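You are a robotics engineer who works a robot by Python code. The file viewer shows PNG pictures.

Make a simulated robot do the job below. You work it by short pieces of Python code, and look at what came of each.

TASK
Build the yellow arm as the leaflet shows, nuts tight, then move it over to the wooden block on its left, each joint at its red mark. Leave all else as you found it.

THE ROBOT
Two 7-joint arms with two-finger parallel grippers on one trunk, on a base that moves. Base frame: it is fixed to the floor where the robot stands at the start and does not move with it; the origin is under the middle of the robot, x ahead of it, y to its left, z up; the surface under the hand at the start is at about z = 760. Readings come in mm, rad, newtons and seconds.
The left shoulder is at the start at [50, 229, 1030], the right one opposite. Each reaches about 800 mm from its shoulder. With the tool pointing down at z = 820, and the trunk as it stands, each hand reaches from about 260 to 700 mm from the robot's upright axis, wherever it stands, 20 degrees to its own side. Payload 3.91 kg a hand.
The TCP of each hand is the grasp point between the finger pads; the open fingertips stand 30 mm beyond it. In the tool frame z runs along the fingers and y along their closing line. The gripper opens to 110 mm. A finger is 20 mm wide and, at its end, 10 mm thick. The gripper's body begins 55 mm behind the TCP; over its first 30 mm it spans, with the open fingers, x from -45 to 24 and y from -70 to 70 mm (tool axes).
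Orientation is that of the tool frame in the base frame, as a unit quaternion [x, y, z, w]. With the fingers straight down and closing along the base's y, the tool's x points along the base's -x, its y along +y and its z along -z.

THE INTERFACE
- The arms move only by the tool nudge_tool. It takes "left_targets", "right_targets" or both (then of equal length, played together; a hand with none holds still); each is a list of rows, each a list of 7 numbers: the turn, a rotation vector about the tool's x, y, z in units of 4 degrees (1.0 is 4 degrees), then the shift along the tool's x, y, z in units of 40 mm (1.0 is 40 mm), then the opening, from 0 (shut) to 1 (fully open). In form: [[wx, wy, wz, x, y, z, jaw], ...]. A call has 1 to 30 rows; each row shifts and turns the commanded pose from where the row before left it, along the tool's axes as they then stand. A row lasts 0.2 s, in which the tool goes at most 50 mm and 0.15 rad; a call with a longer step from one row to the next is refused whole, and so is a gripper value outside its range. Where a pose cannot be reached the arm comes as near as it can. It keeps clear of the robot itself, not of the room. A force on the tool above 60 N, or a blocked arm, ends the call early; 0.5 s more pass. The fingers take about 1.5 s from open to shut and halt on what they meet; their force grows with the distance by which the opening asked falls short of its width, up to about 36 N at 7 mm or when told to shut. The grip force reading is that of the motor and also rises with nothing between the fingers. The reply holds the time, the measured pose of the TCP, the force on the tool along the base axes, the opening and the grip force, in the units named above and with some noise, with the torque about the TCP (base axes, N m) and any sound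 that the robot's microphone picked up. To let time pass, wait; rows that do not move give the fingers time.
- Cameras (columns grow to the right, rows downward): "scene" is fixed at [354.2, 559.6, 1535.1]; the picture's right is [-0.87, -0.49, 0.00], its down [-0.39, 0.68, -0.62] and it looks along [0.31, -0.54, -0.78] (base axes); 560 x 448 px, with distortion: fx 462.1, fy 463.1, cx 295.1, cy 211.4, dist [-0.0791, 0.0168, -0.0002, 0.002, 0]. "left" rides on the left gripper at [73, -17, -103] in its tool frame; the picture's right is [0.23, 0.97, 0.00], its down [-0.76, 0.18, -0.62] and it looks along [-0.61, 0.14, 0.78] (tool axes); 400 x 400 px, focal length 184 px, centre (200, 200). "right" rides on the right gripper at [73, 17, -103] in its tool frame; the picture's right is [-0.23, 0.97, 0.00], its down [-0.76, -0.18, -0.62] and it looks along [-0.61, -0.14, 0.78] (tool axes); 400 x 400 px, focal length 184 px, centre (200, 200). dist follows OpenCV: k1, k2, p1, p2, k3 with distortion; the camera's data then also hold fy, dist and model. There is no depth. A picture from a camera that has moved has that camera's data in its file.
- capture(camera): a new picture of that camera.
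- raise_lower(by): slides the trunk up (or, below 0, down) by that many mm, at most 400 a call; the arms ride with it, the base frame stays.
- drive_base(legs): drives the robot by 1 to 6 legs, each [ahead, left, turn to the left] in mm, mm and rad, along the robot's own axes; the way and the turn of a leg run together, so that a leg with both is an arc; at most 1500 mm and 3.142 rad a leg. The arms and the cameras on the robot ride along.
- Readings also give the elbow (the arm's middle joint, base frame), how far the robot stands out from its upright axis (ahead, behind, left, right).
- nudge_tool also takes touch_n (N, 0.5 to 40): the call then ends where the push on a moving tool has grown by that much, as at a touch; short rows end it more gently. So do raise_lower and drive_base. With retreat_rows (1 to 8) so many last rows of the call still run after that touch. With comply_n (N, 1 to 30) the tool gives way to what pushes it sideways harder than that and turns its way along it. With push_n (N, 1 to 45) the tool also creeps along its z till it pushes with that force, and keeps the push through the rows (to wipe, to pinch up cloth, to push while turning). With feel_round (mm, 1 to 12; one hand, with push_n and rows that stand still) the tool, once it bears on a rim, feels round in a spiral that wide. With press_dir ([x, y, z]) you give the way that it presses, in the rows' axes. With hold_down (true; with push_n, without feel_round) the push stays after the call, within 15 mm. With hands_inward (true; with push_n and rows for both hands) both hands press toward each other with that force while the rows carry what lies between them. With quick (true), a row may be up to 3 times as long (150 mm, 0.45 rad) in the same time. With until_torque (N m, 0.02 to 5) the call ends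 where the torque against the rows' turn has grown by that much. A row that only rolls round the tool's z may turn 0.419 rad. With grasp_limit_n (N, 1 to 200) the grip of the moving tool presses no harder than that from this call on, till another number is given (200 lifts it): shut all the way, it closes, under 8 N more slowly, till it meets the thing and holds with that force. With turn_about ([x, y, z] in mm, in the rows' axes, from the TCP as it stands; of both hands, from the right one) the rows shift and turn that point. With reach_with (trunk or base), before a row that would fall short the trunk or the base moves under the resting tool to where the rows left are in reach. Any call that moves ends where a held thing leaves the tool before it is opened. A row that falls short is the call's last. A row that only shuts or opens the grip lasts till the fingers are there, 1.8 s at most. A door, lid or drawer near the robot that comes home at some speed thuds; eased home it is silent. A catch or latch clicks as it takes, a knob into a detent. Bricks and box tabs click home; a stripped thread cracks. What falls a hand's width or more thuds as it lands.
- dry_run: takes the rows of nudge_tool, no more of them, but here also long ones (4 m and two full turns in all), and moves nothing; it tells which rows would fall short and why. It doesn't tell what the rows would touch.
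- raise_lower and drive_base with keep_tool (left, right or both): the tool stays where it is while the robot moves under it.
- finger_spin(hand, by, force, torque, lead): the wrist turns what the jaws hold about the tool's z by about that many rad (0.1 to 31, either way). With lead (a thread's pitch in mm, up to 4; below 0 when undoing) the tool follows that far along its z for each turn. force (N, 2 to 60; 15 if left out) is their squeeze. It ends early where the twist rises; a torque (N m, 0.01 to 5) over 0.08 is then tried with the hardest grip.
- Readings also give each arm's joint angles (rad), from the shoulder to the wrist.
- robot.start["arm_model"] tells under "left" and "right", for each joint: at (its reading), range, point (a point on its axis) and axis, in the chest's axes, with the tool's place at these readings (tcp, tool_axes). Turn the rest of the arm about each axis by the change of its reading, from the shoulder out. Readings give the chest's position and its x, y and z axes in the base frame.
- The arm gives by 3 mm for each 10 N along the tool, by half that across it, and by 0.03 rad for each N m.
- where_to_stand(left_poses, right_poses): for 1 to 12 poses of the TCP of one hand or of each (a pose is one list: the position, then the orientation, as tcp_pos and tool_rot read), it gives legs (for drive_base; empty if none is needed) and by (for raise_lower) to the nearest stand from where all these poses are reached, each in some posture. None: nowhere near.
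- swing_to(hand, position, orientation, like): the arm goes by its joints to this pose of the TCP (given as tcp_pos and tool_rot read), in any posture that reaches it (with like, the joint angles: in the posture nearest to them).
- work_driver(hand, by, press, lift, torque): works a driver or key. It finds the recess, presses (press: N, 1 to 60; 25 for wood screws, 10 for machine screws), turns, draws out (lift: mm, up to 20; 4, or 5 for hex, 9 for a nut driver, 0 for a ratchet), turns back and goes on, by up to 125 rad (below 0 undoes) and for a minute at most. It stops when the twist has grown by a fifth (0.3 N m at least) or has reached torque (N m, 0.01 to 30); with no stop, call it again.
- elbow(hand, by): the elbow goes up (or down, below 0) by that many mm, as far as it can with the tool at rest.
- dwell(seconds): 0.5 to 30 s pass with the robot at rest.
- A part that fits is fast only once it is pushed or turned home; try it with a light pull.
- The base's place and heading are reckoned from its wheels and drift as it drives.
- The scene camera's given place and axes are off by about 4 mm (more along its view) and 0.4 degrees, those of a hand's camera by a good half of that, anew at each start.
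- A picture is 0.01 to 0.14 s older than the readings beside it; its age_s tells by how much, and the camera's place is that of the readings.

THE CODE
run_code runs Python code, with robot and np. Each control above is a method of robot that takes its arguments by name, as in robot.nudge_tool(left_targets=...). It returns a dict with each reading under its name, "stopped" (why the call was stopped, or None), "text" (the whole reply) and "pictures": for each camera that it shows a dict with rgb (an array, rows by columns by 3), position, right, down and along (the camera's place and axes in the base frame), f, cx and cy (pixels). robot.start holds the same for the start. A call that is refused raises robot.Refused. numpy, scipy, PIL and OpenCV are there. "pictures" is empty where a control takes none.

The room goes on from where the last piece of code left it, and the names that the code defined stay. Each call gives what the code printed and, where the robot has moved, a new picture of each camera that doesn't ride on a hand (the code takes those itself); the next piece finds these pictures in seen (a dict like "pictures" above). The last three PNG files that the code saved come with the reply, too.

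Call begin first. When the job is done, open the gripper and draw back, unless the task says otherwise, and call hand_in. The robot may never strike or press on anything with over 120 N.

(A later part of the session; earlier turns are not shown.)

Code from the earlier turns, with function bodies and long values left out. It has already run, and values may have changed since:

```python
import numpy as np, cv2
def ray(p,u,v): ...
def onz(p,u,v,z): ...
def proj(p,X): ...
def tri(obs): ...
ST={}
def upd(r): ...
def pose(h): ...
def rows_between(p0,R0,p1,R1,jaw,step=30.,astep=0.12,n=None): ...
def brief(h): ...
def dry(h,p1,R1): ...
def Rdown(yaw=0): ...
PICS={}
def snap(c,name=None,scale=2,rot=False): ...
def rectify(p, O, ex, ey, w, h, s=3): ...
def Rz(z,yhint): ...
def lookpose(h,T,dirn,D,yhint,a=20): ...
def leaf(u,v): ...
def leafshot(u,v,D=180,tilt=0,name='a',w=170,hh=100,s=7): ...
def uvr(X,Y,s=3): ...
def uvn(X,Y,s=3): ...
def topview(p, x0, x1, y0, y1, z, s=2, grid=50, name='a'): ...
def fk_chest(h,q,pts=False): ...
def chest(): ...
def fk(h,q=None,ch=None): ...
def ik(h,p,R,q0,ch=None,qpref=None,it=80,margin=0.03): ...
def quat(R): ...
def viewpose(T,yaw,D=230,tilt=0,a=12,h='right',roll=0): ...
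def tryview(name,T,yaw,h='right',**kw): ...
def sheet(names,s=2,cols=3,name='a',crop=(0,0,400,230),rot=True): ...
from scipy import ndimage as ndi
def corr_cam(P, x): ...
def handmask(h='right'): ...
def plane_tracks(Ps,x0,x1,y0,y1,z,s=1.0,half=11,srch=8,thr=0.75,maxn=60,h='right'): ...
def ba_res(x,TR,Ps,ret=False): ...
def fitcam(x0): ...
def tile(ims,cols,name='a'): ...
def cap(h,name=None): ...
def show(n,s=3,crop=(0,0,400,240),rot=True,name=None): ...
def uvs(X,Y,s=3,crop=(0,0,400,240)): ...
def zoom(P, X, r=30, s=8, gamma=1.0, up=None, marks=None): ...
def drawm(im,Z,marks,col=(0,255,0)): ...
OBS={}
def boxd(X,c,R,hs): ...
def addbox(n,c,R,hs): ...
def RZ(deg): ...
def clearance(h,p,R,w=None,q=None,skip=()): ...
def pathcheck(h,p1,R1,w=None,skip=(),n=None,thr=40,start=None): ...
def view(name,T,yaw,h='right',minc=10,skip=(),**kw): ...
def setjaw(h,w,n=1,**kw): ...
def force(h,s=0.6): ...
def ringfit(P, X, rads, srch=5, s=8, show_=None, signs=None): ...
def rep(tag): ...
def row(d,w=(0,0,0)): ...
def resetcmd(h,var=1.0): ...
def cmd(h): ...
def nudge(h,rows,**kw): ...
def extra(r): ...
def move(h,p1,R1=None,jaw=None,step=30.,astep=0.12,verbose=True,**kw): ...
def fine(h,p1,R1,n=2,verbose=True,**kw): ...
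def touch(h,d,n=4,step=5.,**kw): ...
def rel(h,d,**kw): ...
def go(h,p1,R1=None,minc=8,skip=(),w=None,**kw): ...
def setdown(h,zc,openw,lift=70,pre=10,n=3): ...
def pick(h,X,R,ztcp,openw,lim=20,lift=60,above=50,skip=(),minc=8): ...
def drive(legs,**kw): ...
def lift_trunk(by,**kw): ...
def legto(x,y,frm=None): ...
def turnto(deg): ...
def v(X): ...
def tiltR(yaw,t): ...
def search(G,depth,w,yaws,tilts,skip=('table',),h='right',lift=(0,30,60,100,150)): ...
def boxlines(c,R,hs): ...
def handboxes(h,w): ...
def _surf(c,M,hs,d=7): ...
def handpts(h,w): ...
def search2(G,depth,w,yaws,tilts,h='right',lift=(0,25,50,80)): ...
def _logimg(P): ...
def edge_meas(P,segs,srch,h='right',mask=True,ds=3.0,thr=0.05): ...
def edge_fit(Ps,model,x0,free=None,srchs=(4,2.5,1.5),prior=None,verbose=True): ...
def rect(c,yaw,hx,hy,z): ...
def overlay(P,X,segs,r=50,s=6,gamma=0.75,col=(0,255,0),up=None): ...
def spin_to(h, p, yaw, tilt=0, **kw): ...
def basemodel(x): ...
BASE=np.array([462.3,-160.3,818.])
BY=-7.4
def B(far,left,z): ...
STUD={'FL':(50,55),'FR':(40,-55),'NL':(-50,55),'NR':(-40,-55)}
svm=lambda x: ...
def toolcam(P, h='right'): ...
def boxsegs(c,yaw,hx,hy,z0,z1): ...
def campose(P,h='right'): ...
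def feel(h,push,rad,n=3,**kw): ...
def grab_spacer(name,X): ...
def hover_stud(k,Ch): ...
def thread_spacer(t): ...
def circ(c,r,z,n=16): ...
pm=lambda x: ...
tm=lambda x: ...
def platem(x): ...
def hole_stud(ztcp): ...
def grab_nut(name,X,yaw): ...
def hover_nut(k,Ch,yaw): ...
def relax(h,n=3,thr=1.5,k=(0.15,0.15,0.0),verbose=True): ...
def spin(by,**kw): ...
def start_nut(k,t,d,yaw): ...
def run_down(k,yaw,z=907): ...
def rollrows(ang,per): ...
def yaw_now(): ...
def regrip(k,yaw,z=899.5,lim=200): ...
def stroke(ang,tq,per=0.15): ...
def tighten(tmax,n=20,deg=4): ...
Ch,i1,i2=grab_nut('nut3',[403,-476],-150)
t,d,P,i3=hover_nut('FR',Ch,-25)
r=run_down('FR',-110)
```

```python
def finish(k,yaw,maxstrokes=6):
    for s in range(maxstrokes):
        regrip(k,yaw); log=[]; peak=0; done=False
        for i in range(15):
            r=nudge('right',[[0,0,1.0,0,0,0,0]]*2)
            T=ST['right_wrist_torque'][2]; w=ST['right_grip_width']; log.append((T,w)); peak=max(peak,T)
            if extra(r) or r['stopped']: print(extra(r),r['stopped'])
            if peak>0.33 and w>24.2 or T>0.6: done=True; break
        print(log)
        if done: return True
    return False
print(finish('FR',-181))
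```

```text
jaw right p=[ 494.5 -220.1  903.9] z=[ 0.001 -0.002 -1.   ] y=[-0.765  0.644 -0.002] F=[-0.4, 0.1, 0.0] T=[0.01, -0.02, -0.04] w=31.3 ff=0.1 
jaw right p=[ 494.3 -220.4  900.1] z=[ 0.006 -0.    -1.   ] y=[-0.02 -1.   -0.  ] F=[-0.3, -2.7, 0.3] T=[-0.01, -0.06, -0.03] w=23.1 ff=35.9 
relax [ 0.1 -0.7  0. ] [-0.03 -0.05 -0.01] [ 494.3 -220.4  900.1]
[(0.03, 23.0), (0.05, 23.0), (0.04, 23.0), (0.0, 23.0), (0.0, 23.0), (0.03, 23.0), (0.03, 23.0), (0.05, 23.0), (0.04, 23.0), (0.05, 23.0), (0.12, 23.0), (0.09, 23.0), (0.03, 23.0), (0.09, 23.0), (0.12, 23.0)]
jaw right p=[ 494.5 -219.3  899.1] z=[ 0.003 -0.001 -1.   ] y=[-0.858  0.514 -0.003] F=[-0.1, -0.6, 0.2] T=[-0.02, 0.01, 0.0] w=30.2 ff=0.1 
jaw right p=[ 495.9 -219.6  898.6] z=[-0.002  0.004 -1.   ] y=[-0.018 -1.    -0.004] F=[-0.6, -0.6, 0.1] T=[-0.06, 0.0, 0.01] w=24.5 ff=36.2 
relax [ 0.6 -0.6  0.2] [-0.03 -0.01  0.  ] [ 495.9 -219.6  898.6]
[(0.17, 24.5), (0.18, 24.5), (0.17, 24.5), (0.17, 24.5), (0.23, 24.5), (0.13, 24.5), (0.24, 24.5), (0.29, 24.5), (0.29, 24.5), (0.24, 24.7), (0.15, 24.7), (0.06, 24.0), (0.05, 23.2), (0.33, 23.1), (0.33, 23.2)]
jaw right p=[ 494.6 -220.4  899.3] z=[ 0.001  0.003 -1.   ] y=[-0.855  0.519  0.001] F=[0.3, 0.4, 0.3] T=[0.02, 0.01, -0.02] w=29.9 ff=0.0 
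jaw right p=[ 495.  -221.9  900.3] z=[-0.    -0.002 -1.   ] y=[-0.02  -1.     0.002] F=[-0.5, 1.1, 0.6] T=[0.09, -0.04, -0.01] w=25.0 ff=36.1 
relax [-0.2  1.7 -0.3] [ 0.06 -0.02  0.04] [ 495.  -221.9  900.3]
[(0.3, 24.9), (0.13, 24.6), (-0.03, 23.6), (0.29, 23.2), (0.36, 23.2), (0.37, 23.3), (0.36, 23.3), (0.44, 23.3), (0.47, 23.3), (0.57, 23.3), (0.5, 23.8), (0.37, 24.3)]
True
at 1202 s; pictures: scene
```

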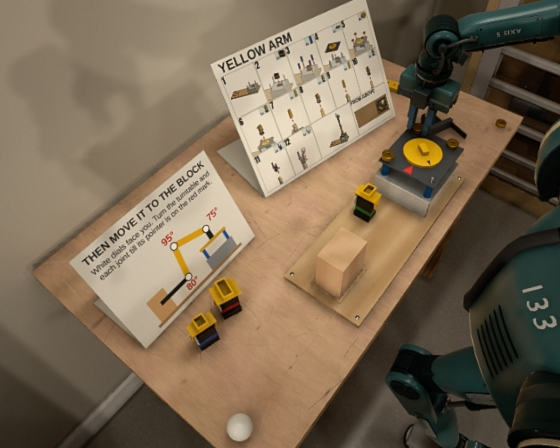

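```python
setjaw('right',31); resetcmd('right'); rel('right',[0,0,60],step=20)
addbox('studFR',B(*STUD['FR'],871),RZ(BY),[13,13,7])
spin_to('right',[420,-340,960],-150)
Ch,i1,i2=grab_nut('nut4',[341,-468],-150)
go('right',[440,-250,965],Rdown(-100),verbose=False)
t,d,P,i3=hover_nut('NL',Ch,-15)
print(ST['right_joint angles'])
tile([i1,i2,i3],3)
start_nut('NL',t,d,-15)
```

```text
jaw right p=[ 496.2 -220.1  900. ] z=[ 0.001 -0.002 -1.   ] y=[-0.992  0.128 -0.002] F=[-0.4, -0.5, 0.2] T=[0.01, 0.03, 0.01] w=31.4 ff=0.0 
right p=[ 495.7 -221.9  961.2] z=[-0.002 -0.001 -1.   ] y=[-0.992  0.128  0.001] F=[-0.3, -0.5, -0.1] T=[0.0, 0.02, 0.04] w=31.4 ff=0.0 err [-0.5 -1.8  1.2] 0.16 
right p=[ 420.8 -339.7  961.1] z=[ 0.     0.006 -1.   ] y=[ 0.504 -0.864 -0.005] F=[0.2, 0.5, 0.2] T=[-0.01, 0.03, -0.02] w=31.4 ff=0.1 err [0.8 0.3 1.1] 0.45 
right p=[ 341.9 -468.1  959.7] z=[-0.001 -0.002 -1.   ] y=[ 0.504 -0.864  0.001] F=[0.4, 0.0, 0.0] T=[0.02, -0.02, 0.0] w=42.2 ff=0.1 err [ 0.9 -0.1 -0.3] 0.31 
nut at [ 343.6 -468.6  770. ]
touch none moved [  0.5  -1.2 -39.1] right p=[ 344.  -469.8  793.2] z=[-0.005  0.003 -1.   ] y=[ 0.502 -0.865 -0.005] F=[0.2, 0.3, 0.7] T=[0.02, 0.02, 0.0] w=40.1 ff=0.0 
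fine right p=[ 344.  -469.8  793.2] z=[-0.005  0.003 -1.   ] y=[ 0.502 -0.865 -0.005] F=[0.2, 0.3, 0.7] T=[0.02, 0.02, 0.0] w=40.1 ff=0.0 err [ 0.4 -1.2  0.2] 0.35
jaw right p=[ 343.9 -469.6  793.2] z=[-0.005  0.003 -1.   ] y=[ 0.502 -0.865 -0.005] F=[-0.4, 0.5, -0.7] T=[0.01, 0.06, -0.02] w=24.3 ff=20.7 
right p=[ 343.  -469.6  957.2] z=[-0.005  0.003 -1.   ] y=[ 0.502 -0.865 -0.005] F=[0.1, 0.5, -1.1] T=[0.0, 0.01, -0.05] w=24.3 ff=21.2 err [-0.7 -0.7 -0.8] 0.24 
in hand [-1.1    0.3   23.044]
right p=[ 420.1 -100.4  957.4] z=[ 0.001  0.004 -1.   ] y=[0.26  0.966 0.004] F=[-0.1, 0.3, -0.9] T=[0.03, -0.02, -0.02] w=24.3 ff=21.2 err [ 0.4 -0.6 -2.1] 0.24 
fine right p=[ 419.  -100.   945.6] z=[ 0.006 -0.003 -1.   ] y=[ 0.262  0.965 -0.001] F=[-0.2, 0.3, 0.6] T=[0.0, -0.02, -0.02] w=24.3 ff=21.4 err [-0.7 -0.2  0.1] 0.4
stud rel. to nut (tool) [1.2 0. ] base [-1.159  0.311  0.   ]
[0.738, 1.728, -0.773, 2.454, -1.524, 1.463, -2.053]
touch stopped in row 7 (right hand): the force on the tool changed moved [ 0.9  0.2 -4.7] right p=[418.5 -98.2 910. ] z=[ 0.004 -0.003 -1.   ] y=[ 0.264  0.965 -0.001] F=[-0.1, -0.1, 0.2] T=[-0.02, -0.03, 0.02] w=24.2 ff=20.9 
nut bottom 877.0
feel stopped in row 3 (right hand): it sank and bears again, or is held from two sides; the commanded pose is now the measured one moved [-1.3 -0.9 -5.4] right p=[417.2 -99.1 904.6] z=[-0.005 -0.005 -1.   ] y=[ 0.264  0.965 -0.006] F=[-1.3, -1.1, 0.3] T=[-0.05, -0.01, -0.02] w=23.4 ff=21.0 the right tool went since the first touch: [0.2, 0.1, -0.3]
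nut bottom 871.6
relax [ 0.4 -0.5  0.4] [-0.02 -0.01 -0.01] [417.2 -99.1 904.6]
None right p=[422.  -98.8 903.7] z=[ 0.01   0.002 -1.   ] y=[ 0.453 -0.892  0.002] F=[8.2, 2.5, 5.0] T=[0.11, -0.06, 0.02] w=23.4 ff=21.4  [ 4.8  0.3 -0.9] 0.377
relax [1.  0.8 4.6] [ 0.07 -0.1  -0.02] [422.2 -98.8 903.6]
None right p=[420.  -99.9 903.1] z=[-0.006 -0.009 -1.   ] y=[-0.934  0.357  0.002] F=[-4.7, -7.9, 4.4] T=[-0.04, 0.11, 0.01] w=23.4 ff=21.0  [-2.2 -1.1 -0.5] 2.78
relax [-0.1  0.1 -0.1] [-0.06  0.09 -0.01] [ 419.9 -100.   903.1]
touch stopped in row 2 (right hand): the force on the tool changed moved [0. 0. 0.] right p=[ 419.9 -100.   903.1] z=[-0.003 -0.007 -1.   ] y=[-0.937  0.351  0.   ] F=[-0.1, 0.4, 0.3] T=[-0.06, 0.09, -0.05] w=23.4 ff=20.9 
relax [0.9 0.3 0.1] [-0.06  0.05  0.02] [ 419.9 -100.   903.1]
at 1254 s; pictures: scene, a.png
```

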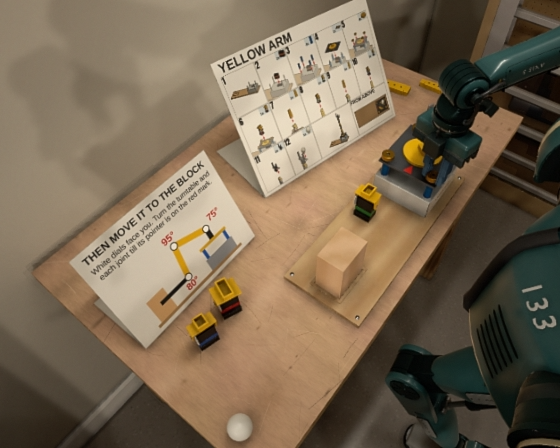

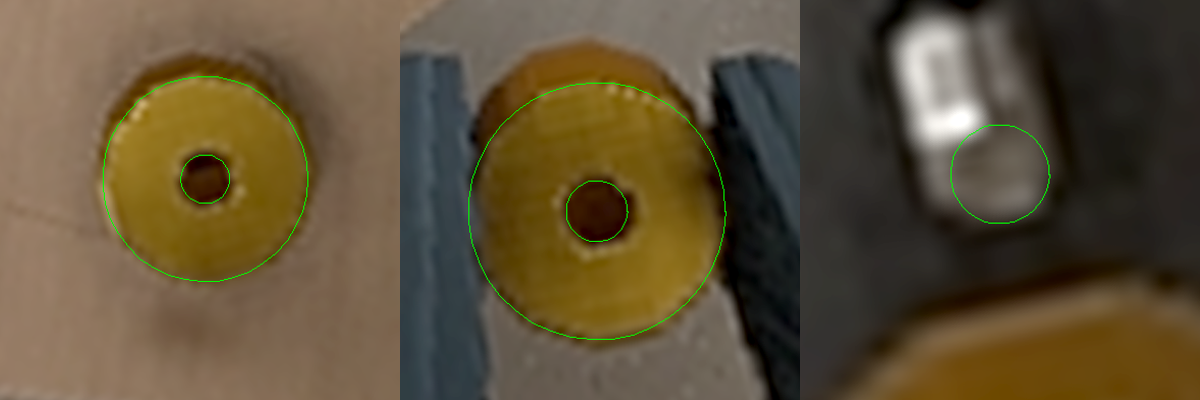

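```python
setjaw('right',34); rel('right',[0,0,30],step=15)
r=run_down('NL',-100)
print(finish('NL',-172))
def revisit(k,yaw,prev):
    setjaw('right',31); resetcmd('right'); rel('right',[0,0,50],step=20,verbose=False)
    addbox('stud'+prev,B(*STUD[prev],871),RZ(BY),[13,13,7]); OBS.pop('stud'+k,None)
    spin_to('right',B(*STUD[k],950),yaw)
    go('right',B(*STUD[k],915),Rdown(yaw),verbose=False); fine('right',B(*STUD[k],915),Rdown(yaw),verbose=False)
    r=touch('right',[0,0,-15],n=3,step=3); assert not r['stopped']
    print(k,finish(k,yaw,2))
revisit('NR',-73,'NL')
revisit('FL',-80,'NR')
```

```text
jaw right p=[ 419.9 -100.1  903.1] z=[-0.003 -0.007 -1.   ] y=[-0.937  0.351  0.   ] F=[-0.1, -0.8, 1.2] T=[-0.04, -0.01, 0.03] w=34.2 ff=0.1 
right p=[ 419.9 -102.4  933.9] z=[-0.003 -0.007 -1.   ] y=[-0.937  0.351  0.   ] F=[-0.2, -0.1, 0.2] T=[0.0, 0.0, -0.02] w=34.2 ff=0.0 err [ 0.  -2.4  0.8] 0.0 
right p=[419.8 -99.3 957.1] z=[ 0.003  0.003 -1.   ] y=[ 0.986 -0.168  0.003] F=[-0.4, -0.6, -0.1] T=[0.03, 0.0, 0.01] w=34.2 ff=0.1 err [-0.   0.   0.1] 0.41 
   near {'disc': (33, 'finger', np.float64(0.08))}
touch none moved [ -0.3  -0.2 -15.3] right p=[419.8 -99.8 905.6] z=[ 0.004  0.001 -1.   ] y=[ 0.985 -0.173  0.004] F=[-0.4, -0.5, 0.3] T=[-0.02, 0.01, -0.01] w=34.2 ff=0.1 
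spin None moved [ 0.1  0.9 -3.3] right p=[419.9 -98.9 902.3] z=[ 0.014 -0.004 -1.   ] y=[-0.985  0.17  -0.014] F=[0.8, -0.1, -0.7] T=[-0.01, -0.01, -0.03] w=38.7 ff=0.0 2.597 t 1324.6 fingers rolled: 18.85 | strokes: 7
jaw right p=[419.9 -99.  902.4] z=[ 0.014 -0.004 -1.   ] y=[-0.985  0.17  -0.014] F=[0.0, 0.0, -0.8] T=[-0.01, 0.01, -0.02] w=31.8 ff=0.0 
jaw right p=[420.6 -99.1 900. ] z=[ 0.004  0.    -1.   ] y=[ 0.14 -0.99  0.  ] F=[0.6, -0.3, -0.4] T=[0.05, 0.04, 0.02] w=24.6 ff=35.8 
relax [ 0.2 -0.2  0. ] [ 0.    0.   -0.02] [420.6 -99.1 900. ]
[(0.0, 24.6), (0.01, 24.6), (0.03, 24.6), (0.05, 24.6), (0.03, 24.6), (0.01, 24.6), (0.02, 24.6), (0.0, 24.6), (0.07, 24.6), (0.04, 24.6), (0.06, 24.6), (0.05, 24.6), (0.05, 24.6), (0.1, 24.6), (0.07, 24.5)]
jaw right p=[420.  -98.3 901.3] z=[ 0.003  0.002 -1.   ] y=[-0.928  0.373 -0.002] F=[0.2, -0.6, 0.0] T=[0.02, 0.02, 0.02] w=30.8 ff=0.1 
jaw right p=[ 418.7 -100.   900. ] z=[-0.004 -0.002 -1.   ] y=[ 0.136 -0.991  0.002] F=[-0.4, -0.1, 0.0] T=[0.07, 0.01, -0.03] w=23.3 ff=36.3 
relax [-0.1  0.6  0.1] [-0.01  0.   -0.01] [ 418.7 -100.   900. ]
[(0.14, 23.3), (0.14, 23.2), (0.16, 23.2), (0.19, 23.2), (0.24, 23.2), (0.21, 23.2), (0.2, 23.2), (0.25, 23.2), (0.29, 23.2), (0.15, 23.2), (0.34, 23.2), (0.24, 23.3), (0.36, 23.3), (0.38, 23.3), (0.41, 23.3)]
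jaw right p=[421.4 -97.7 898.8] z=[-0.001  0.004 -1.   ] y=[-0.927  0.375  0.002] F=[0.0, 0.5, -0.5] T=[0.03, 0.03, 0.0] w=30.3 ff=0.1 
jaw right p=[ 419.8 -100.5  899.8] z=[ 0.  0. -1.] y=[ 0.134 -0.991  0.   ] F=[-0.4, -0.5, 0.7] T=[0.03, 0.0, 0.0] w=24.8 ff=35.9 
relax [ 0.2 -0.5  0.9] [ 0.   -0.01  0.01] [ 419.8 -100.5  899.8]
[(0.19, 25.0), (0.15, 24.5), (0.0, 23.6), (0.4, 23.2), (0.42, 23.2), (0.4, 23.2), (0.45, 23.2), (0.41, 23.2), (0.48, 23.2), (0.52, 23.2), (0.48, 23.8), (0.3, 24.8)]
True
jaw right p=[421.1 -99.2 900.6] z=[ 0.001 -0.001 -1.   ] y=[-1.    -0.031 -0.001] F=[-0.5, -0.1, -0.4] T=[-0.02, 0.0, 0.01] w=30.6 ff=0.0 
right p=[ 415.2 -210.4  950.2] z=[-0.002  0.001 -1.   ] y=[ 0.956  0.294 -0.001] F=[0.1, 0.4, 0.1] T=[0.01, -0.03, -0.02] w=30.6 ff=0.0 err [-0.3 -0.7  0.2] 0.14 
   near {'disc': (36, 'finger', np.float64(0.07))}
Traceback (most recent call last):
  File "code115", line 12, in <module>
    revisit('NR',-73,'NL')
    ~~~~~~~^^^^^^^^^^^^^^^
  File "code115", line 9, in revisit
    go('right',B(*STUD[k],915),Rdown(yaw),verbose=False); fine('right',B(*STUD[k],915),Rdown(yaw),verbose=False)
    ~~^^^^^^^^^^^^^^^^^^^^^^^^^^^^^^^^^^^^^^^^^^^^^^^^^^
RuntimeError: too close {'plate': (19, 'finger', np.float64(1.0)), 'disc': (5, 'finger', np.float64(1.0))}
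at 1384 s; pictures: scene
```

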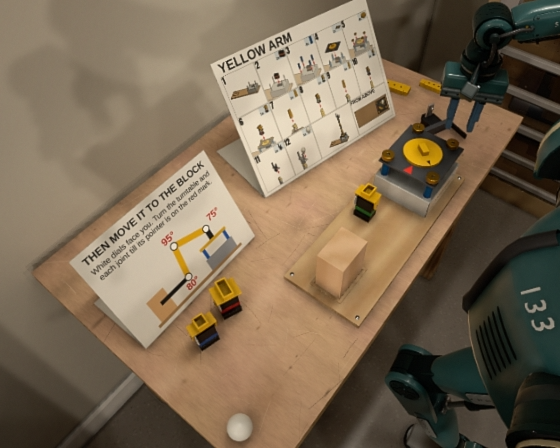

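```python
addbox('disc',B(0,0,878),RZ(132.6),[13,7,6])
def revisit2(k,yaw):
    go('right',B(*STUD[k],915),Rdown(yaw),verbose=False); fine('right',B(*STUD[k],915),Rdown(yaw),verbose=False)
    r=touch('right',[0,0,-15],n=3,step=3); assert not r['stopped']
    print(k,finish(k,yaw,2))
revisit2('NR',-73)
revisit('FL',-80,'NR')
setjaw('right',31); resetcmd('right'); rel('right',[0,0,60],step=20)
addbox('studFL',B(*STUD['FL'],871),RZ(BY),[13,13,7])
```

```text
touch none moved [ -1.1  -0.4 -15.3] right p=[ 414.5 -210.3  899.9] z=[-0.003  0.002 -1.   ] y=[ 0.957  0.291 -0.002] F=[-0.5, 0.6, -0.3] T=[-0.02, -0.02, 0.01] w=30.6 ff=0.1 
jaw right p=[ 414.6 -210.3  900.1] z=[-0.003  0.002 -1.   ] y=[ 0.957  0.291 -0.002] F=[-0.2, 0.4, 0.4] T=[0.02, -0.01, 0.02] w=30.6 ff=0.1 
jaw right p=[ 415.1 -208.6  900.6] z=[-0.003  0.002 -1.   ] y=[ 0.957  0.291 -0.002] F=[0.5, -0.4, 0.0] T=[0.01, 0.0, 0.03] w=24.7 ff=35.8 
relax [-0.1  0.7  0.1] [ 0.   -0.01  0.01] [ 415.1 -208.6  900.6]
[(0.19, 24.7), (0.03, 24.0), (0.11, 23.5), (0.53, 23.7), (0.41, 24.3)]
NR True
jaw right p=[ 416.  -209.8  899.3] z=[-0.003  0.001 -1.   ] y=[ 0.923 -0.384 -0.003] F=[-0.3, 0.2, 0.2] T=[0.01, 0.01, 0.0] w=31.7 ff=0.1 
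right p=[ 521.5 -113.5  948. ] z=[ 0.003  0.    -1.   ] y=[0.985 0.17  0.003] F=[-0.6, -0.1, 0.0] T=[0.03, -0.05, 0.0] w=31.7 ff=0.2 err [ 2.5 -1.3 -2. ] 0.24 
   near {'disc': (36, 'finger', np.float64(0.29))}
touch none moved [  0.8   0.8 -14.7] right p=[ 520.2 -111.1  901. ] z=[ 0.001  0.002 -1.   ] y=[0.985 0.175 0.002] F=[-0.4, -1.0, 0.0] T=[0.03, -0.02, -0.02] w=31.7 ff=0.1 
jaw right p=[ 520.3 -111.1  901.1] z=[ 0.001  0.002 -1.   ] y=[0.985 0.175 0.002] F=[-0.1, -0.2, 0.3] T=[-0.03, 0.03, -0.04] w=31.7 ff=0.1 
jaw right p=[ 518.7 -112.3  898.9] z=[ 0.003  0.    -1.   ] y=[0.985 0.173 0.003] F=[1.8, 0.3, 0.1] T=[-0.02, -0.04, -0.02] w=23.4 ff=36.3 
relax [-3.1 -2.6 -0.3] [-0.02 -0.03 -0.09] [ 518.7 -112.1  899. ]
[(0.46, 23.4), (0.45, 24.2), (0.32, 24.9)]
FL True
jaw right p=[ 519.1 -113.5  899. ] z=[ 0.003 -0.    -1.   ] y=[ 0.97  -0.244  0.003] F=[0.2, -0.2, 0.5] T=[0.0, 0.04, -0.02] w=30.8 ff=0.0 
right p=[ 518.6 -112.7  960.1] z=[ 0.004 -0.002 -1.   ] y=[ 0.969 -0.246  0.004] F=[0.5, 0.6, 0.0] T=[0.0, 0.0, 0.02] w=30.8 ff=0.1 err [-0.5  0.8  1.1] 0.15
at 1409 s; pictures: scene
```

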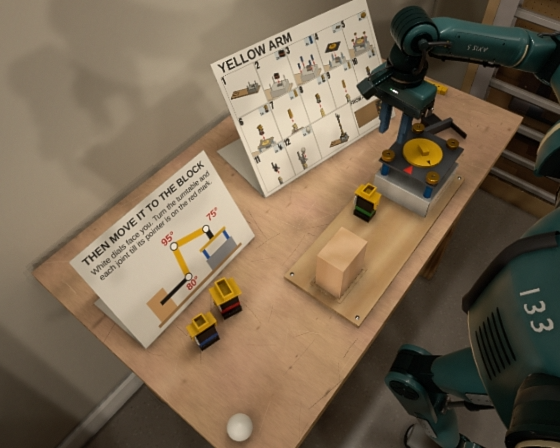

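```python
setjaw('right',110)
view('t1',B(0,0,880),-137.4,D=190,a=12); view('t2',B(0,0,880),-47.4,D=190,a=12)
for n in('t1','t2'): PICS[n]['mask']=handmask()
xd=edge_fit([PICS['t1'],PICS['t2']],lambda x:circ(x[:2],40,x[2],24),[*BASE[:2],871])
for n in('t1','t2'): edge_fit([PICS[n]],lambda x:circ(x[:2],40,x[2],24),xd,free=[0,1])
xt=edge_fit([PICS['t1'],PICS['t2']],tm,[*xd[:2],132.6,13,7,883],free=[2,3,4],srchs=(2,1.5,1.2))
tile([topview(PICS[n],425,500,-200,-125,883,s=9,grid=10,name=None) for n in('t1','t2')],2)
go('right',[560,60,980],Rdown(-20),verbose=False)
go('right',[600,220,970],Rdown(55),verbose=False); print(ST['right_joint angles'])
view('rd1',[650,284,800],55,D=215,a=20,tilt=25)
zoom(PICS['rd1'],[650,284,800],r=55,s=9,gamma=0.55)[0].save('b.png')
```

```text
jaw right p=[ 518.4 -112.6  960.1] z=[ 0.004 -0.002 -1.   ] y=[ 0.969 -0.246  0.004] F=[0.3, 0.7, 0.9] T=[0.01, -0.01, -0.02] w=109.8 ff=0.0 
t1 right p=[ 426.6 -168.2  963.1] z=[ 0.001 -0.002 -1.   ] y=[ 0.68  -0.734  0.002] F=[-0.3, 0.1, -0.7] T=[-0.01, -0.01, 0.01] w=109.8 ff=0.1
t2 right p=[ 472.5 -196.6  963. ] z=[ 0.002 -0.005 -1.   ] y=[ 0.738  0.675 -0.002] F=[0.1, 0.4, -0.8] T=[0.02, 0.03, 0.0] w=109.8 ff=0.1
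fit [ 462.91 -160.05  869.91] n 171 med 0.18
fit [ 462.83 -160.29  869.91] n 86 med 0.09
fit [ 463.05 -159.8   869.91] n 86 med 0.15
fit [ 462.91 -160.05  132.96   12.81    6.55  883.  ] n 58 med 0.17
[1.482, 0.325, -1.365, 1.595, -1.653, 1.751, -2.798]
rd1 right p=[639.6 239.4 888.3] z=[ 0.24   0.347 -0.907] y=[-0.82   0.573  0.003] F=[0.2, -0.2, -1.0] T=[-0.01, 0.0, -0.01] w=109.8 ff=0.1
at 1423 s; pictures: scene, a.png, b.png
```

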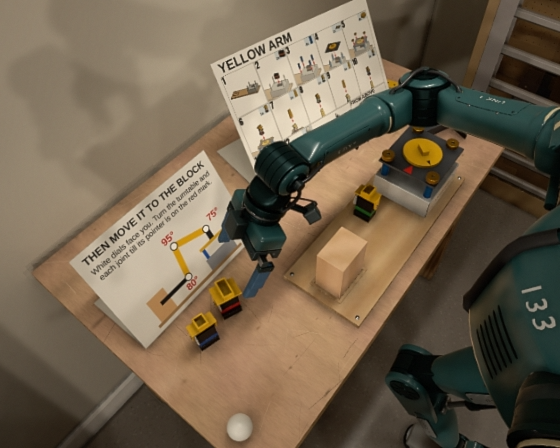

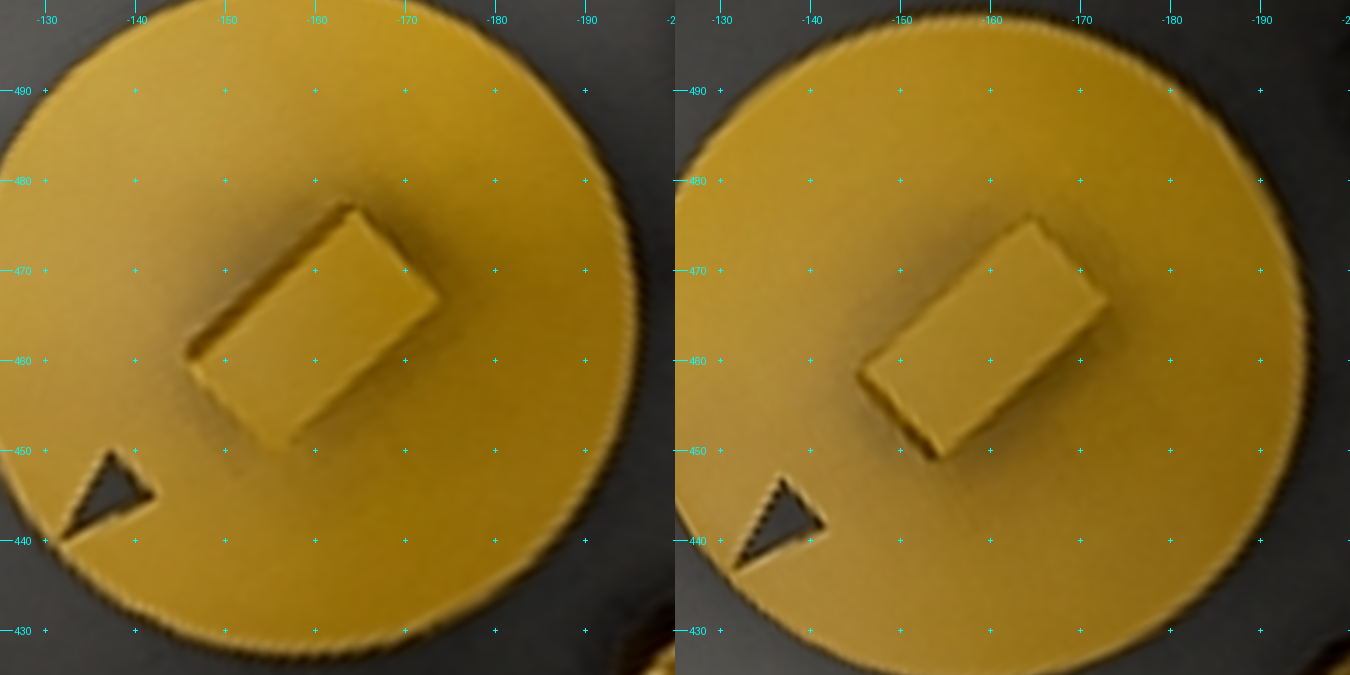

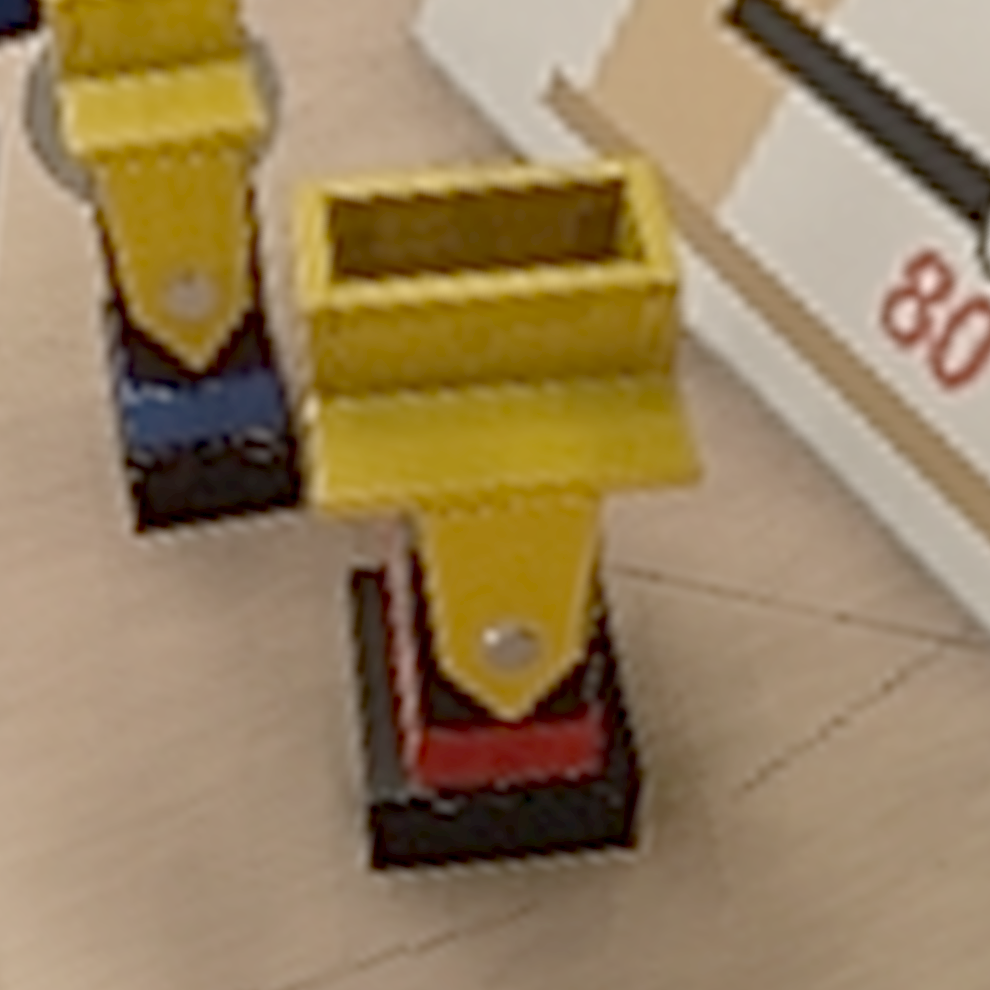

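```python
OBS.pop('red')
go('right',[640,265,930],Rdown(61),jaw=56/110,verbose=False)
go('right',[648,280,890],Rdown(61),verbose=False); upd(robot.dwell(seconds=0.5)); print(ST['right_joint angles'])
P=cap('right','rd2')
def sock(x): return rect(x[:2],x[2],x[3],x[4],x[5])
topview(P,620,685,250,320,840,s=12,grid=10)
```

```text
Traceback (most recent call last):
  File "code118", line 4, in <module>
    go('right',[648,280,890],Rdown(61),verbose=False); upd(robot.dwell(seconds=0.5)); print(ST['right_joint angles'])
    ~~^^^^^^^^^^^^^^^^^^^^^^^^^^^^^^^^^^^^^^^^^^^^^^^
RuntimeError: right hand would fall short: row 1 (row 1: joint 7 at its end (1 is at the shoulder); short by 39.0 mm and 0.017 rad; another posture of the arm reaches the last pose; with reach_with the robot looks for a place from which the rows are in reach)
at 1424 s; pictures: scene
```

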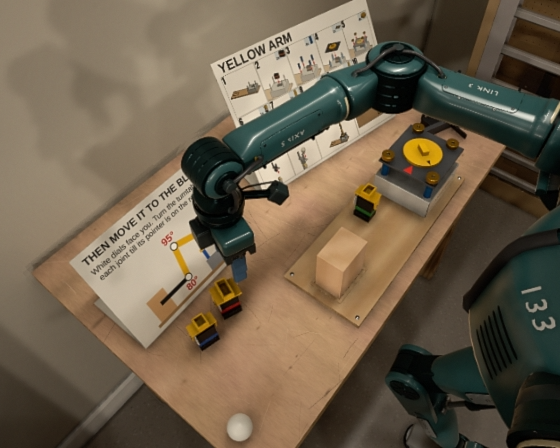

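```python
def fit_socket(P,c,yaw,hx,hy,z,wall=3.0):
    m=lambda x:rect(x[:2],x[2],hx,hy,z)+rect(x[:2],x[2],hx+wall,hy+wall,z)
    best=None
    # coarse search on edge strength
    L=np.exp(_logimg(P)*0.6); gx=ndi.gaussian_filter(L,(0.7,0.7,0),order=(0,1,0)); gy=ndi.gaussian_filter(L,(0.7,0.7,0),order=(1,0,0))
    def score(x):
        S=np.array(m(x))[:4]; t=0
        for A,Bb in S:
            uv=proj(P,np.linspace(A,Bb,9)[1:-1]); d=uv[-1]-uv[0]; d/=np.linalg.norm(d)
            cc=proj(P,[x[0],x[1],z])[0]; n=np.array([-d[1],d[0]]); n=n*np.sign(n@(uv[3]-cc))
            t+=np.sqrt(np.maximum(0,sum(ndi.map_coordinates(gx[...,k],[uv[:,1],uv[:,0]],order=1)*n[0]+ndi.map_coordinates(gy[...,k],[uv[:,1],uv[:,0]],order=1)*n[1] for k in (0,1)))).mean()
        return t
    C=[(c[0]+a,c[1]+b,yaw+g) for a in np.arange(-5,5.1,0.8) for b in np.arange(-5,5.1,0.8) for g in(-3,0,3)]
    x=max(C,key=score)
    x=edge_fit([P],m,x,srchs=(1.3,1.2))
    return x,overlay(P,[x[0],x[1],z],m(x),r=28,s=10,gamma=0.6)
go('right',[645,280,900],Rdown(-29),jaw=40/110,verbose=False); upd(robot.dwell(seconds=0.5))
P=cap('right','rd2')
xr,im=fit_socket(P,[650,284],-29,15.2,7.2,840); im.save('a.png')
```

```text
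fit [647.8  284.5  -28.72] n 65 med 0.21
at 1427 s; pictures: scene, a.png
```

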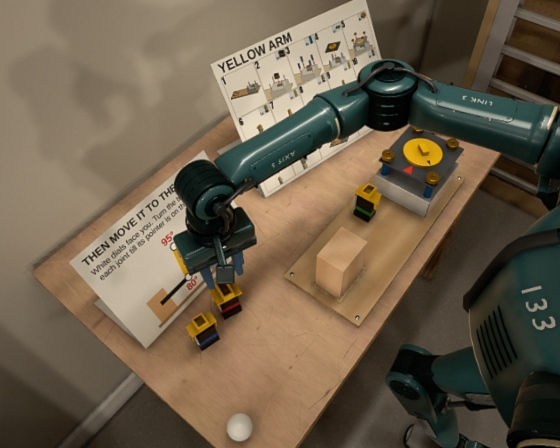

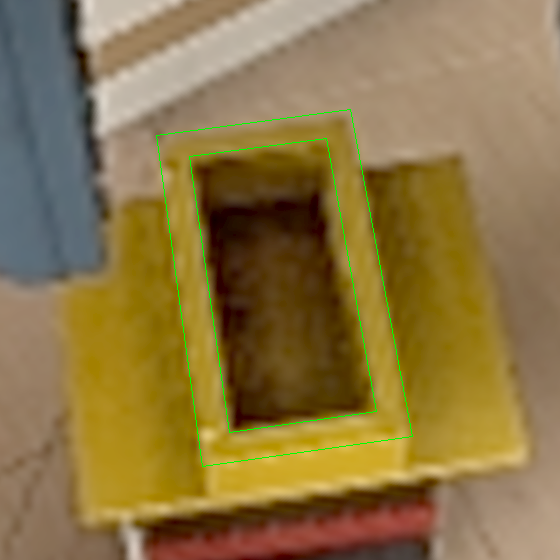

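```python
gp=pick('right',xr,Rdown(xr[2]),860,40,lim=25,lift=130,above=35)
go('right',[630,100,990],Rdown(-120),verbose=False)
go('right',[625,0,980],Rdown(-227.2))
setdown('right',860,44,lift=50)
addbox('green',[522,-24,810],RZ(-7.4),[24,14,40])
RM=Rdown(-137.2)
go('right',[625,0,905],RM,jaw=56/110,verbose=False); go('right',[620,-5,895],RM,verbose=False); upd(robot.dwell(seconds=0.5))
P=cap('right','rd3'); show('rd3')
xr,im=fit_socket(P,[625,0],132.8,15.2,7.2,840); im.save('a.png')
```

```text
touch none moved [  0.4  -0.3 -35.1] right p=[647.3 284.  860.2] z=[ 0.     0.008 -1.   ] y=[0.479 0.878 0.007] F=[0.0, 0.9, -0.1] T=[0.01, -0.02, 0.0] w=40.5 ff=0.0 
fine right p=[647.  284.2 860.2] z=[ 0.001  0.01  -1.   ] y=[0.479 0.878 0.009] F=[-0.3, 0.1, -0.2] T=[0.02, 0.02, -0.01] w=40.5 ff=0.0 err [-0.8 -0.3  0.2] 0.6
jaw right p=[647.2 287.  859.8] z=[-0.003  0.005 -1.   ] y=[0.48  0.877 0.003] F=[0.1, 0.4, 0.2] T=[0.02, 0.05, -0.03] w=19.4 ff=21.3 
right p=[648.5 283.8 988.7] z=[-0.003  0.003 -1.   ] y=[0.48  0.877 0.001] F=[-0.2, 0.0, 0.0] T=[-0.01, -0.01, -0.01] w=19.4 ff=21.5 err [ 0.7 -0.7 -1.3] 0.26 
right p=[624.5   0.3 979.6] z=[ 0.003  0.001 -1.   ] y=[-0.732 -0.682 -0.003] F=[0.2, 0.7, -0.1] T=[0.02, 0.0, -0.02] w=19.4 ff=21.5 err [-0.5  0.3 -0.4] 0.24 
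touch stopped in row 9 (right hand): the force on the tool changed moved [-2.  -1.  -9.5] right p=[623.7  -0.3 859.5] z=[ 0.003  0.001 -1.   ] y=[-0.736 -0.677 -0.003] F=[0.8, 0.7, -0.3] T=[-0.04, 0.0, 0.0] w=19.4 ff=21.3 
jaw right p=[623.7  -0.3 859.5] z=[ 0.003  0.001 -1.   ] y=[-0.736 -0.677 -0.003] F=[-0.3, -0.6, 0.3] T=[0.03, 0.03, 0.02] w=44.3 ff=0.1 
right p=[623.    1.5 910.2] z=[ 0.005  0.002 -1.   ] y=[-0.738 -0.675 -0.005] F=[-0.6, -0.8, 0.4] T=[0.01, 0.01, -0.01] w=44.3 ff=0.1 err [-0.7  1.8  0.7] 0.43 
fit [624.64   1.63 133.14] n 71 med 0.17
at 1452 s; pictures: scene, rd3.png, a.png
```

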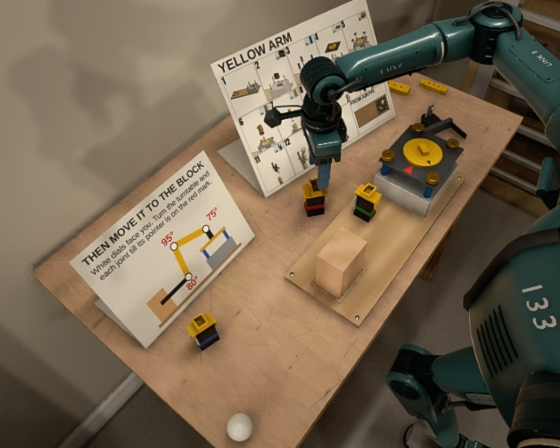

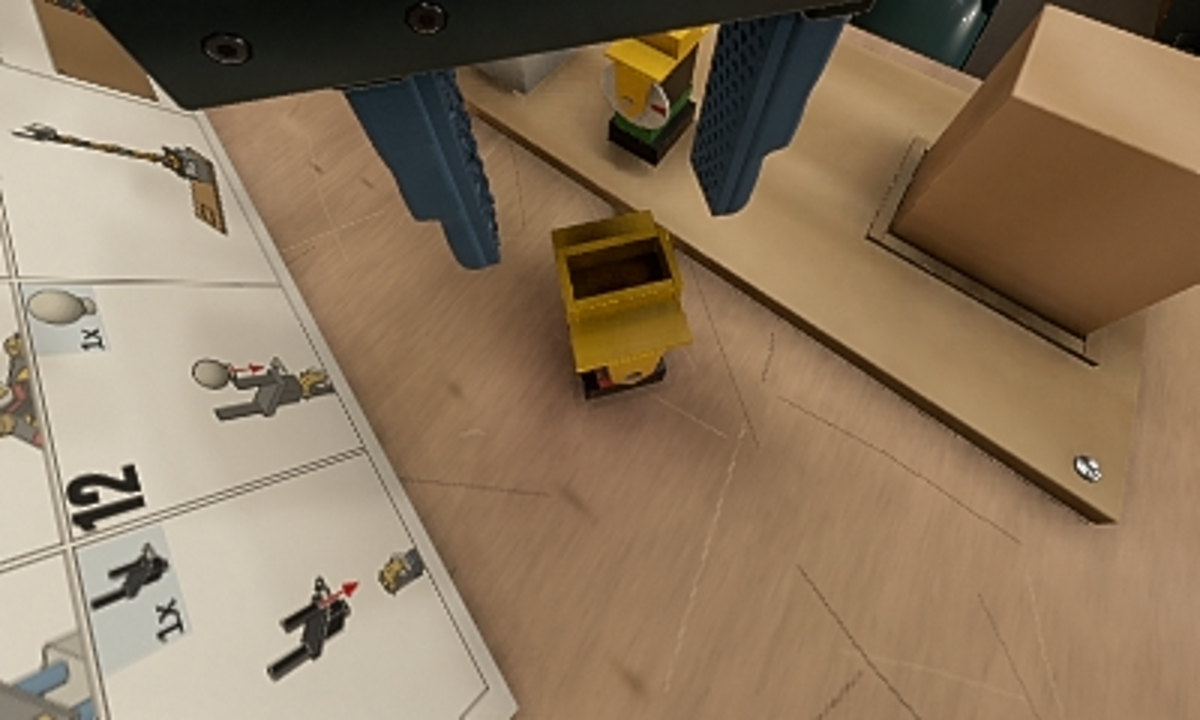

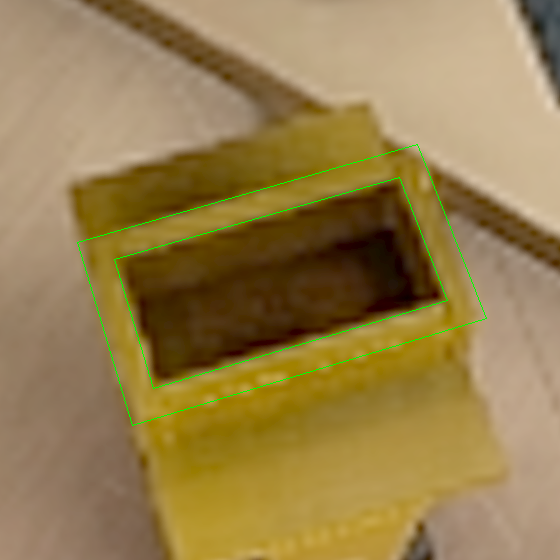

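```python
RM=Rdown(-137.1)
gp=pick('right',[624.4,1.2],RM,799,56,lim=200,lift=0,above=85,minc=5)
rel('right',[0,0,60],step=15); upd(robot.dwell(seconds=0.5))
P=cap('right','rd4'); show('rd4'); Q=toolcam(P)
zb=gp[0][2]-760
overlay(Q,[15,0,zb-15],boxsegs([0,0],0,17,16,zb-13,zb),r=35,s=12,gamma=0.45,up=[0,0,-1]).save('a.png')
```

```text
touch none moved [  0.1   0.5 -83.9] right p=[624.3   1.9 800.2] z=[-0.002 -0.001 -1.   ] y=[ 0.676 -0.737 -0.001] F=[-0.3, 0.4, 0.2] T=[-0.01, 0.01, 0.0] w=56.7 ff=0.0 
fine right p=[624.3   1.5 800.2] z=[-0.003  0.001 -1.   ] y=[ 0.683 -0.731 -0.003] F=[0.0, 0.6, -0.5] T=[-0.01, 0.04, -0.03] w=56.7 ff=0.0 err [-0.1  0.3  1.2] 0.24
jaw right p=[624.3   1.5 800.3] z=[-0.003  0.001 -1.   ] y=[ 0.684 -0.729 -0.003] F=[0.7, 0.5, 0.7] T=[0.02, 0.01, -0.01] w=35.4 ff=36.0 
right p=[625.5   0.1 859.7] z=[-0.003  0.001 -1.   ] y=[ 0.683 -0.731 -0.003] F=[0.4, 0.9, -0.1] T=[0.03, 0.01, 0.0] w=35.4 ff=36.0 err [ 1.1 -1.1  0.7] 0.24
at 1460 s; pictures: scene, rd4.png, a.png
```

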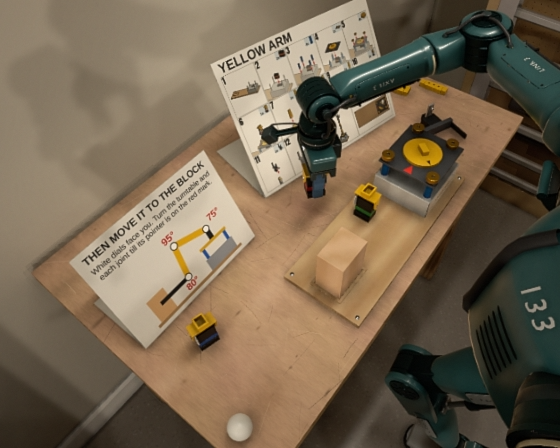

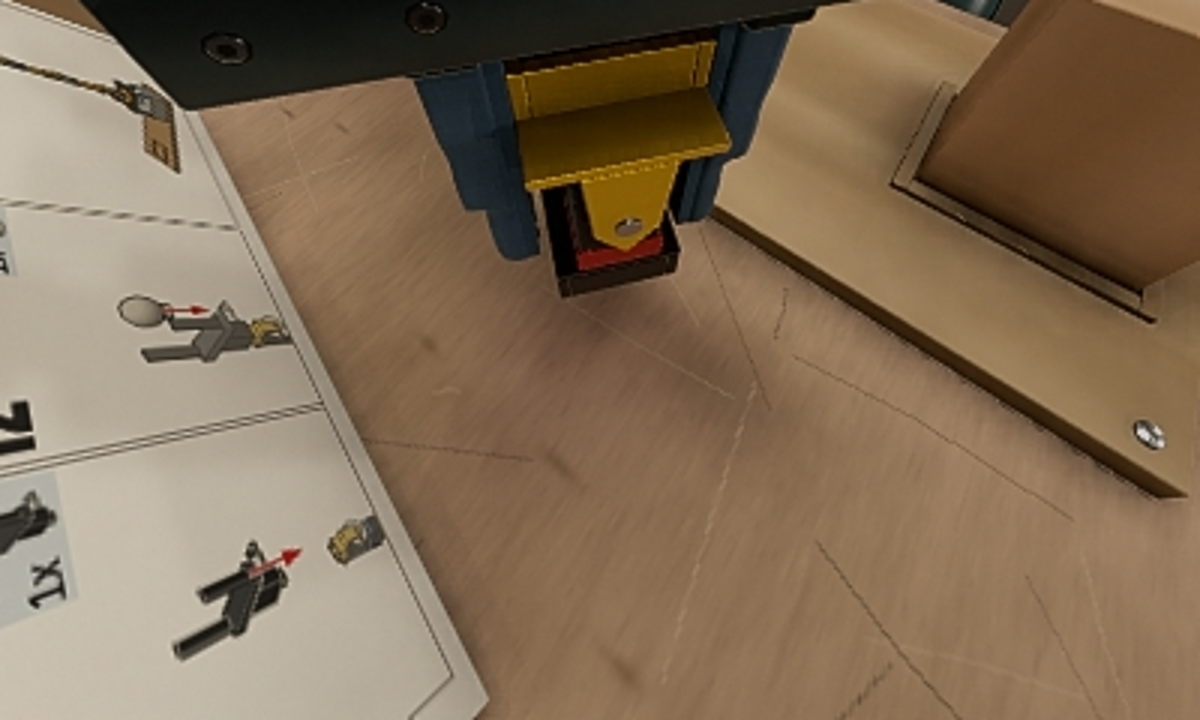

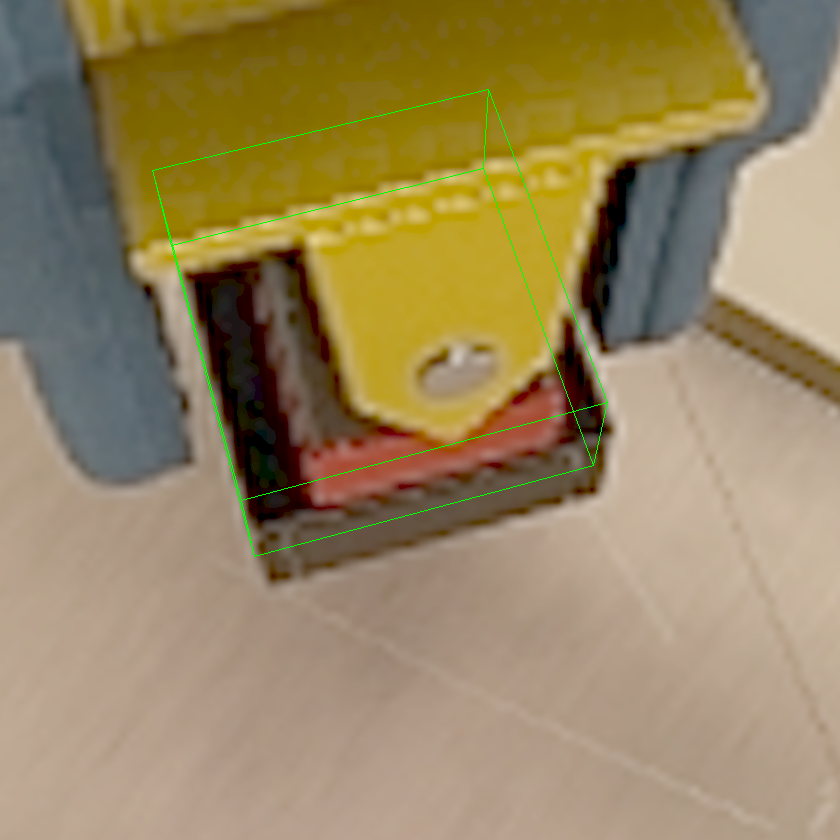

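```python
TW=np.array([462.7,-159.7,0]); AL=132.9
RM=Rdown(AL-270); off=RM@np.array([1.0,0,0])
go('right',[620,0,960],RM,verbose=False)
go('right',TW-off+[0,0,960],RM,verbose=False); fine('right',TW-off+[0,0,960],RM); upd(robot.dwell(seconds=0.5))
P=cap('right','rd5'); Q=toolcam(P)
im=overlay(Q,[15,0,70],rect([1,0.7],0,6.5,12.7,960-883)+circ([1,0.7],40,960-871,24),r=45,s=9,gamma=0.6,up=[0,0,-1]); im.save('a.png')
OBS.pop('disc')
go('right',TW-off+[0,0,883+39+5],RM,step=10,verbose=False); fine('right',TW-off+[0,0,883+39+5],RM)
r=touch('right',[0,0,-18],n=3,step=0.8); print('foot at',pose('right')[0][2]-39)
```

```text
fine right p=[ 462.6 -160.4  959.4] z=[-0.001  0.002 -1.   ] y=[ 0.68  -0.734 -0.002] F=[0.1, 0.3, -2.0] T=[-0.02, -0.02, 0.0] w=35.5 ff=36.5 err [ 0.6 -0.  -0.6] 0.14
fine right p=[ 462.7 -162.   926.1] z=[ 0.     0.004 -1.   ] y=[ 0.68  -0.734 -0.003] F=[0.2, -0.7, -0.6] T=[0.0, 0.0, 0.0] w=35.5 ff=35.9 err [ 0.7 -1.6 -0.9] 0.27
touch stopped in row 19 (right hand): the force on the tool change moved [ -0.5   1.7 -11.7] right p=[ 462.2 -160.3  914.4] z=[-0.001  0.004 -1.   ] y=[ 0.68  -0.734 -0.004] F=[-0.3, 0.2, 0.4] T=[0.05, 0.05, 0.01] w=35.5 ff=35.7 heard: snap
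foot at 875.4
at 1470 s; pictures: scene, a.png
```

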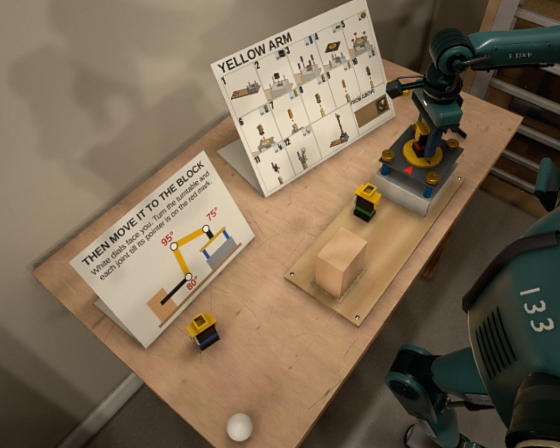

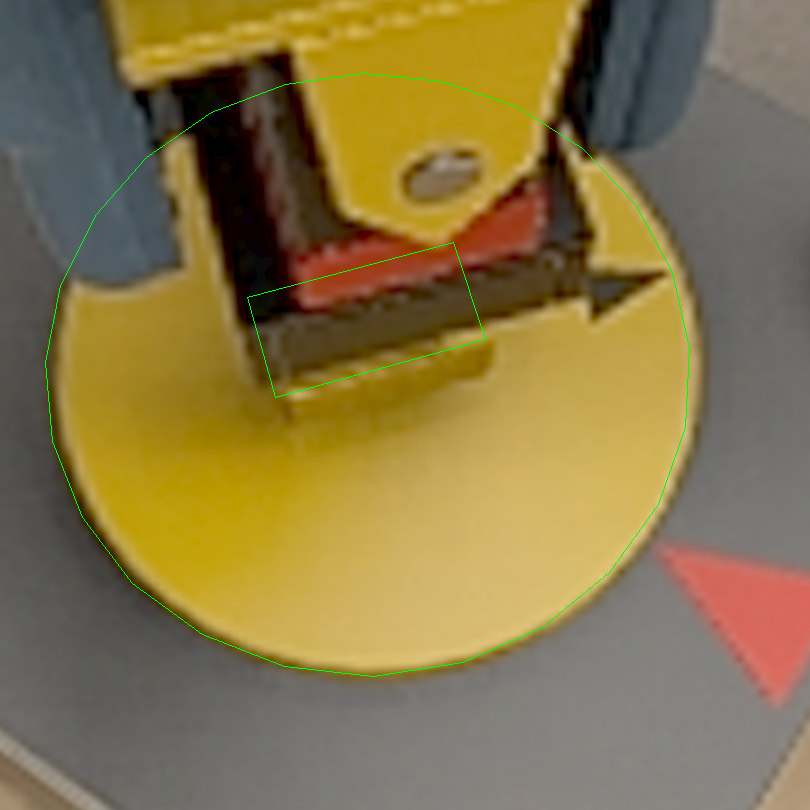

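```python
def seat_check(h='right',d=(0,0,-1),push=12,pull=4):
    d=np.array(d,float); p=pose(h)[0]
    r=touch(h,d*9,n=push,step=0.7); a=pose(h)[0]
    r=touch(h,-d*6,n=pull,step=0.6); print('pushed',np.round((a-p)@d,1),'pull held' if r['stopped'] else 'CAME LOOSE')
    relax(h,n=2,k=(0.2,0.2,0.2),thr=2.5)
    return bool(r['stopped'])
seat_check()
setjaw('right',56); 
r=touch('right',[0,0,90],n=4,step=8)
P=cap('right','rd6'); show('rd6')
```

```text
touch stopped in row 8 (right hand): the force on the tool changed moved [ 0.  -0.1  0. ] right p=[ 462.2 -160.4  914.4] z=[-0.001  0.004 -1.   ] y=[ 0.68  -0.734 -0.004] F=[-1.8, 2.8, -0.6] T=[0.03, 0.09, -0.02] w=35.5 ff=36.0 
touch stopped in row 4 (right hand): the force on the tool changed moved [0.  0.1 0. ] right p=[ 462.2 -160.3  914.4] z=[-0.001  0.004 -1.   ] y=[ 0.68  -0.734 -0.004] F=[1.0, 1.6, 0.1] T=[0.07, 0.03, 0.05] w=35.5 ff=35.5 
pushed 0.0 pull held
relax [1.2 0.  0. ] [0.01 0.05 0.01] [ 462.2 -160.4  914.4]
jaw right p=[ 462.2 -160.4  914.4] z=[-0.001  0.004 -1.   ] y=[ 0.68  -0.734 -0.004] F=[-0.1, -0.4, 0.5] T=[0.0, 0.0, -0.03] w=56.4 ff=0.0 
touch none moved [-0.7 -0.2 89.1] right p=[ 461.5 -160.6 1003.5] z=[-0.     0.006 -1.   ] y=[ 0.68  -0.734 -0.005] F=[0.5, 0.1, -0.1] T=[0.01, -0.03, 0.0] w=56.4 ff=0.1
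at 1480 s; pictures: scene, rd6.png
```

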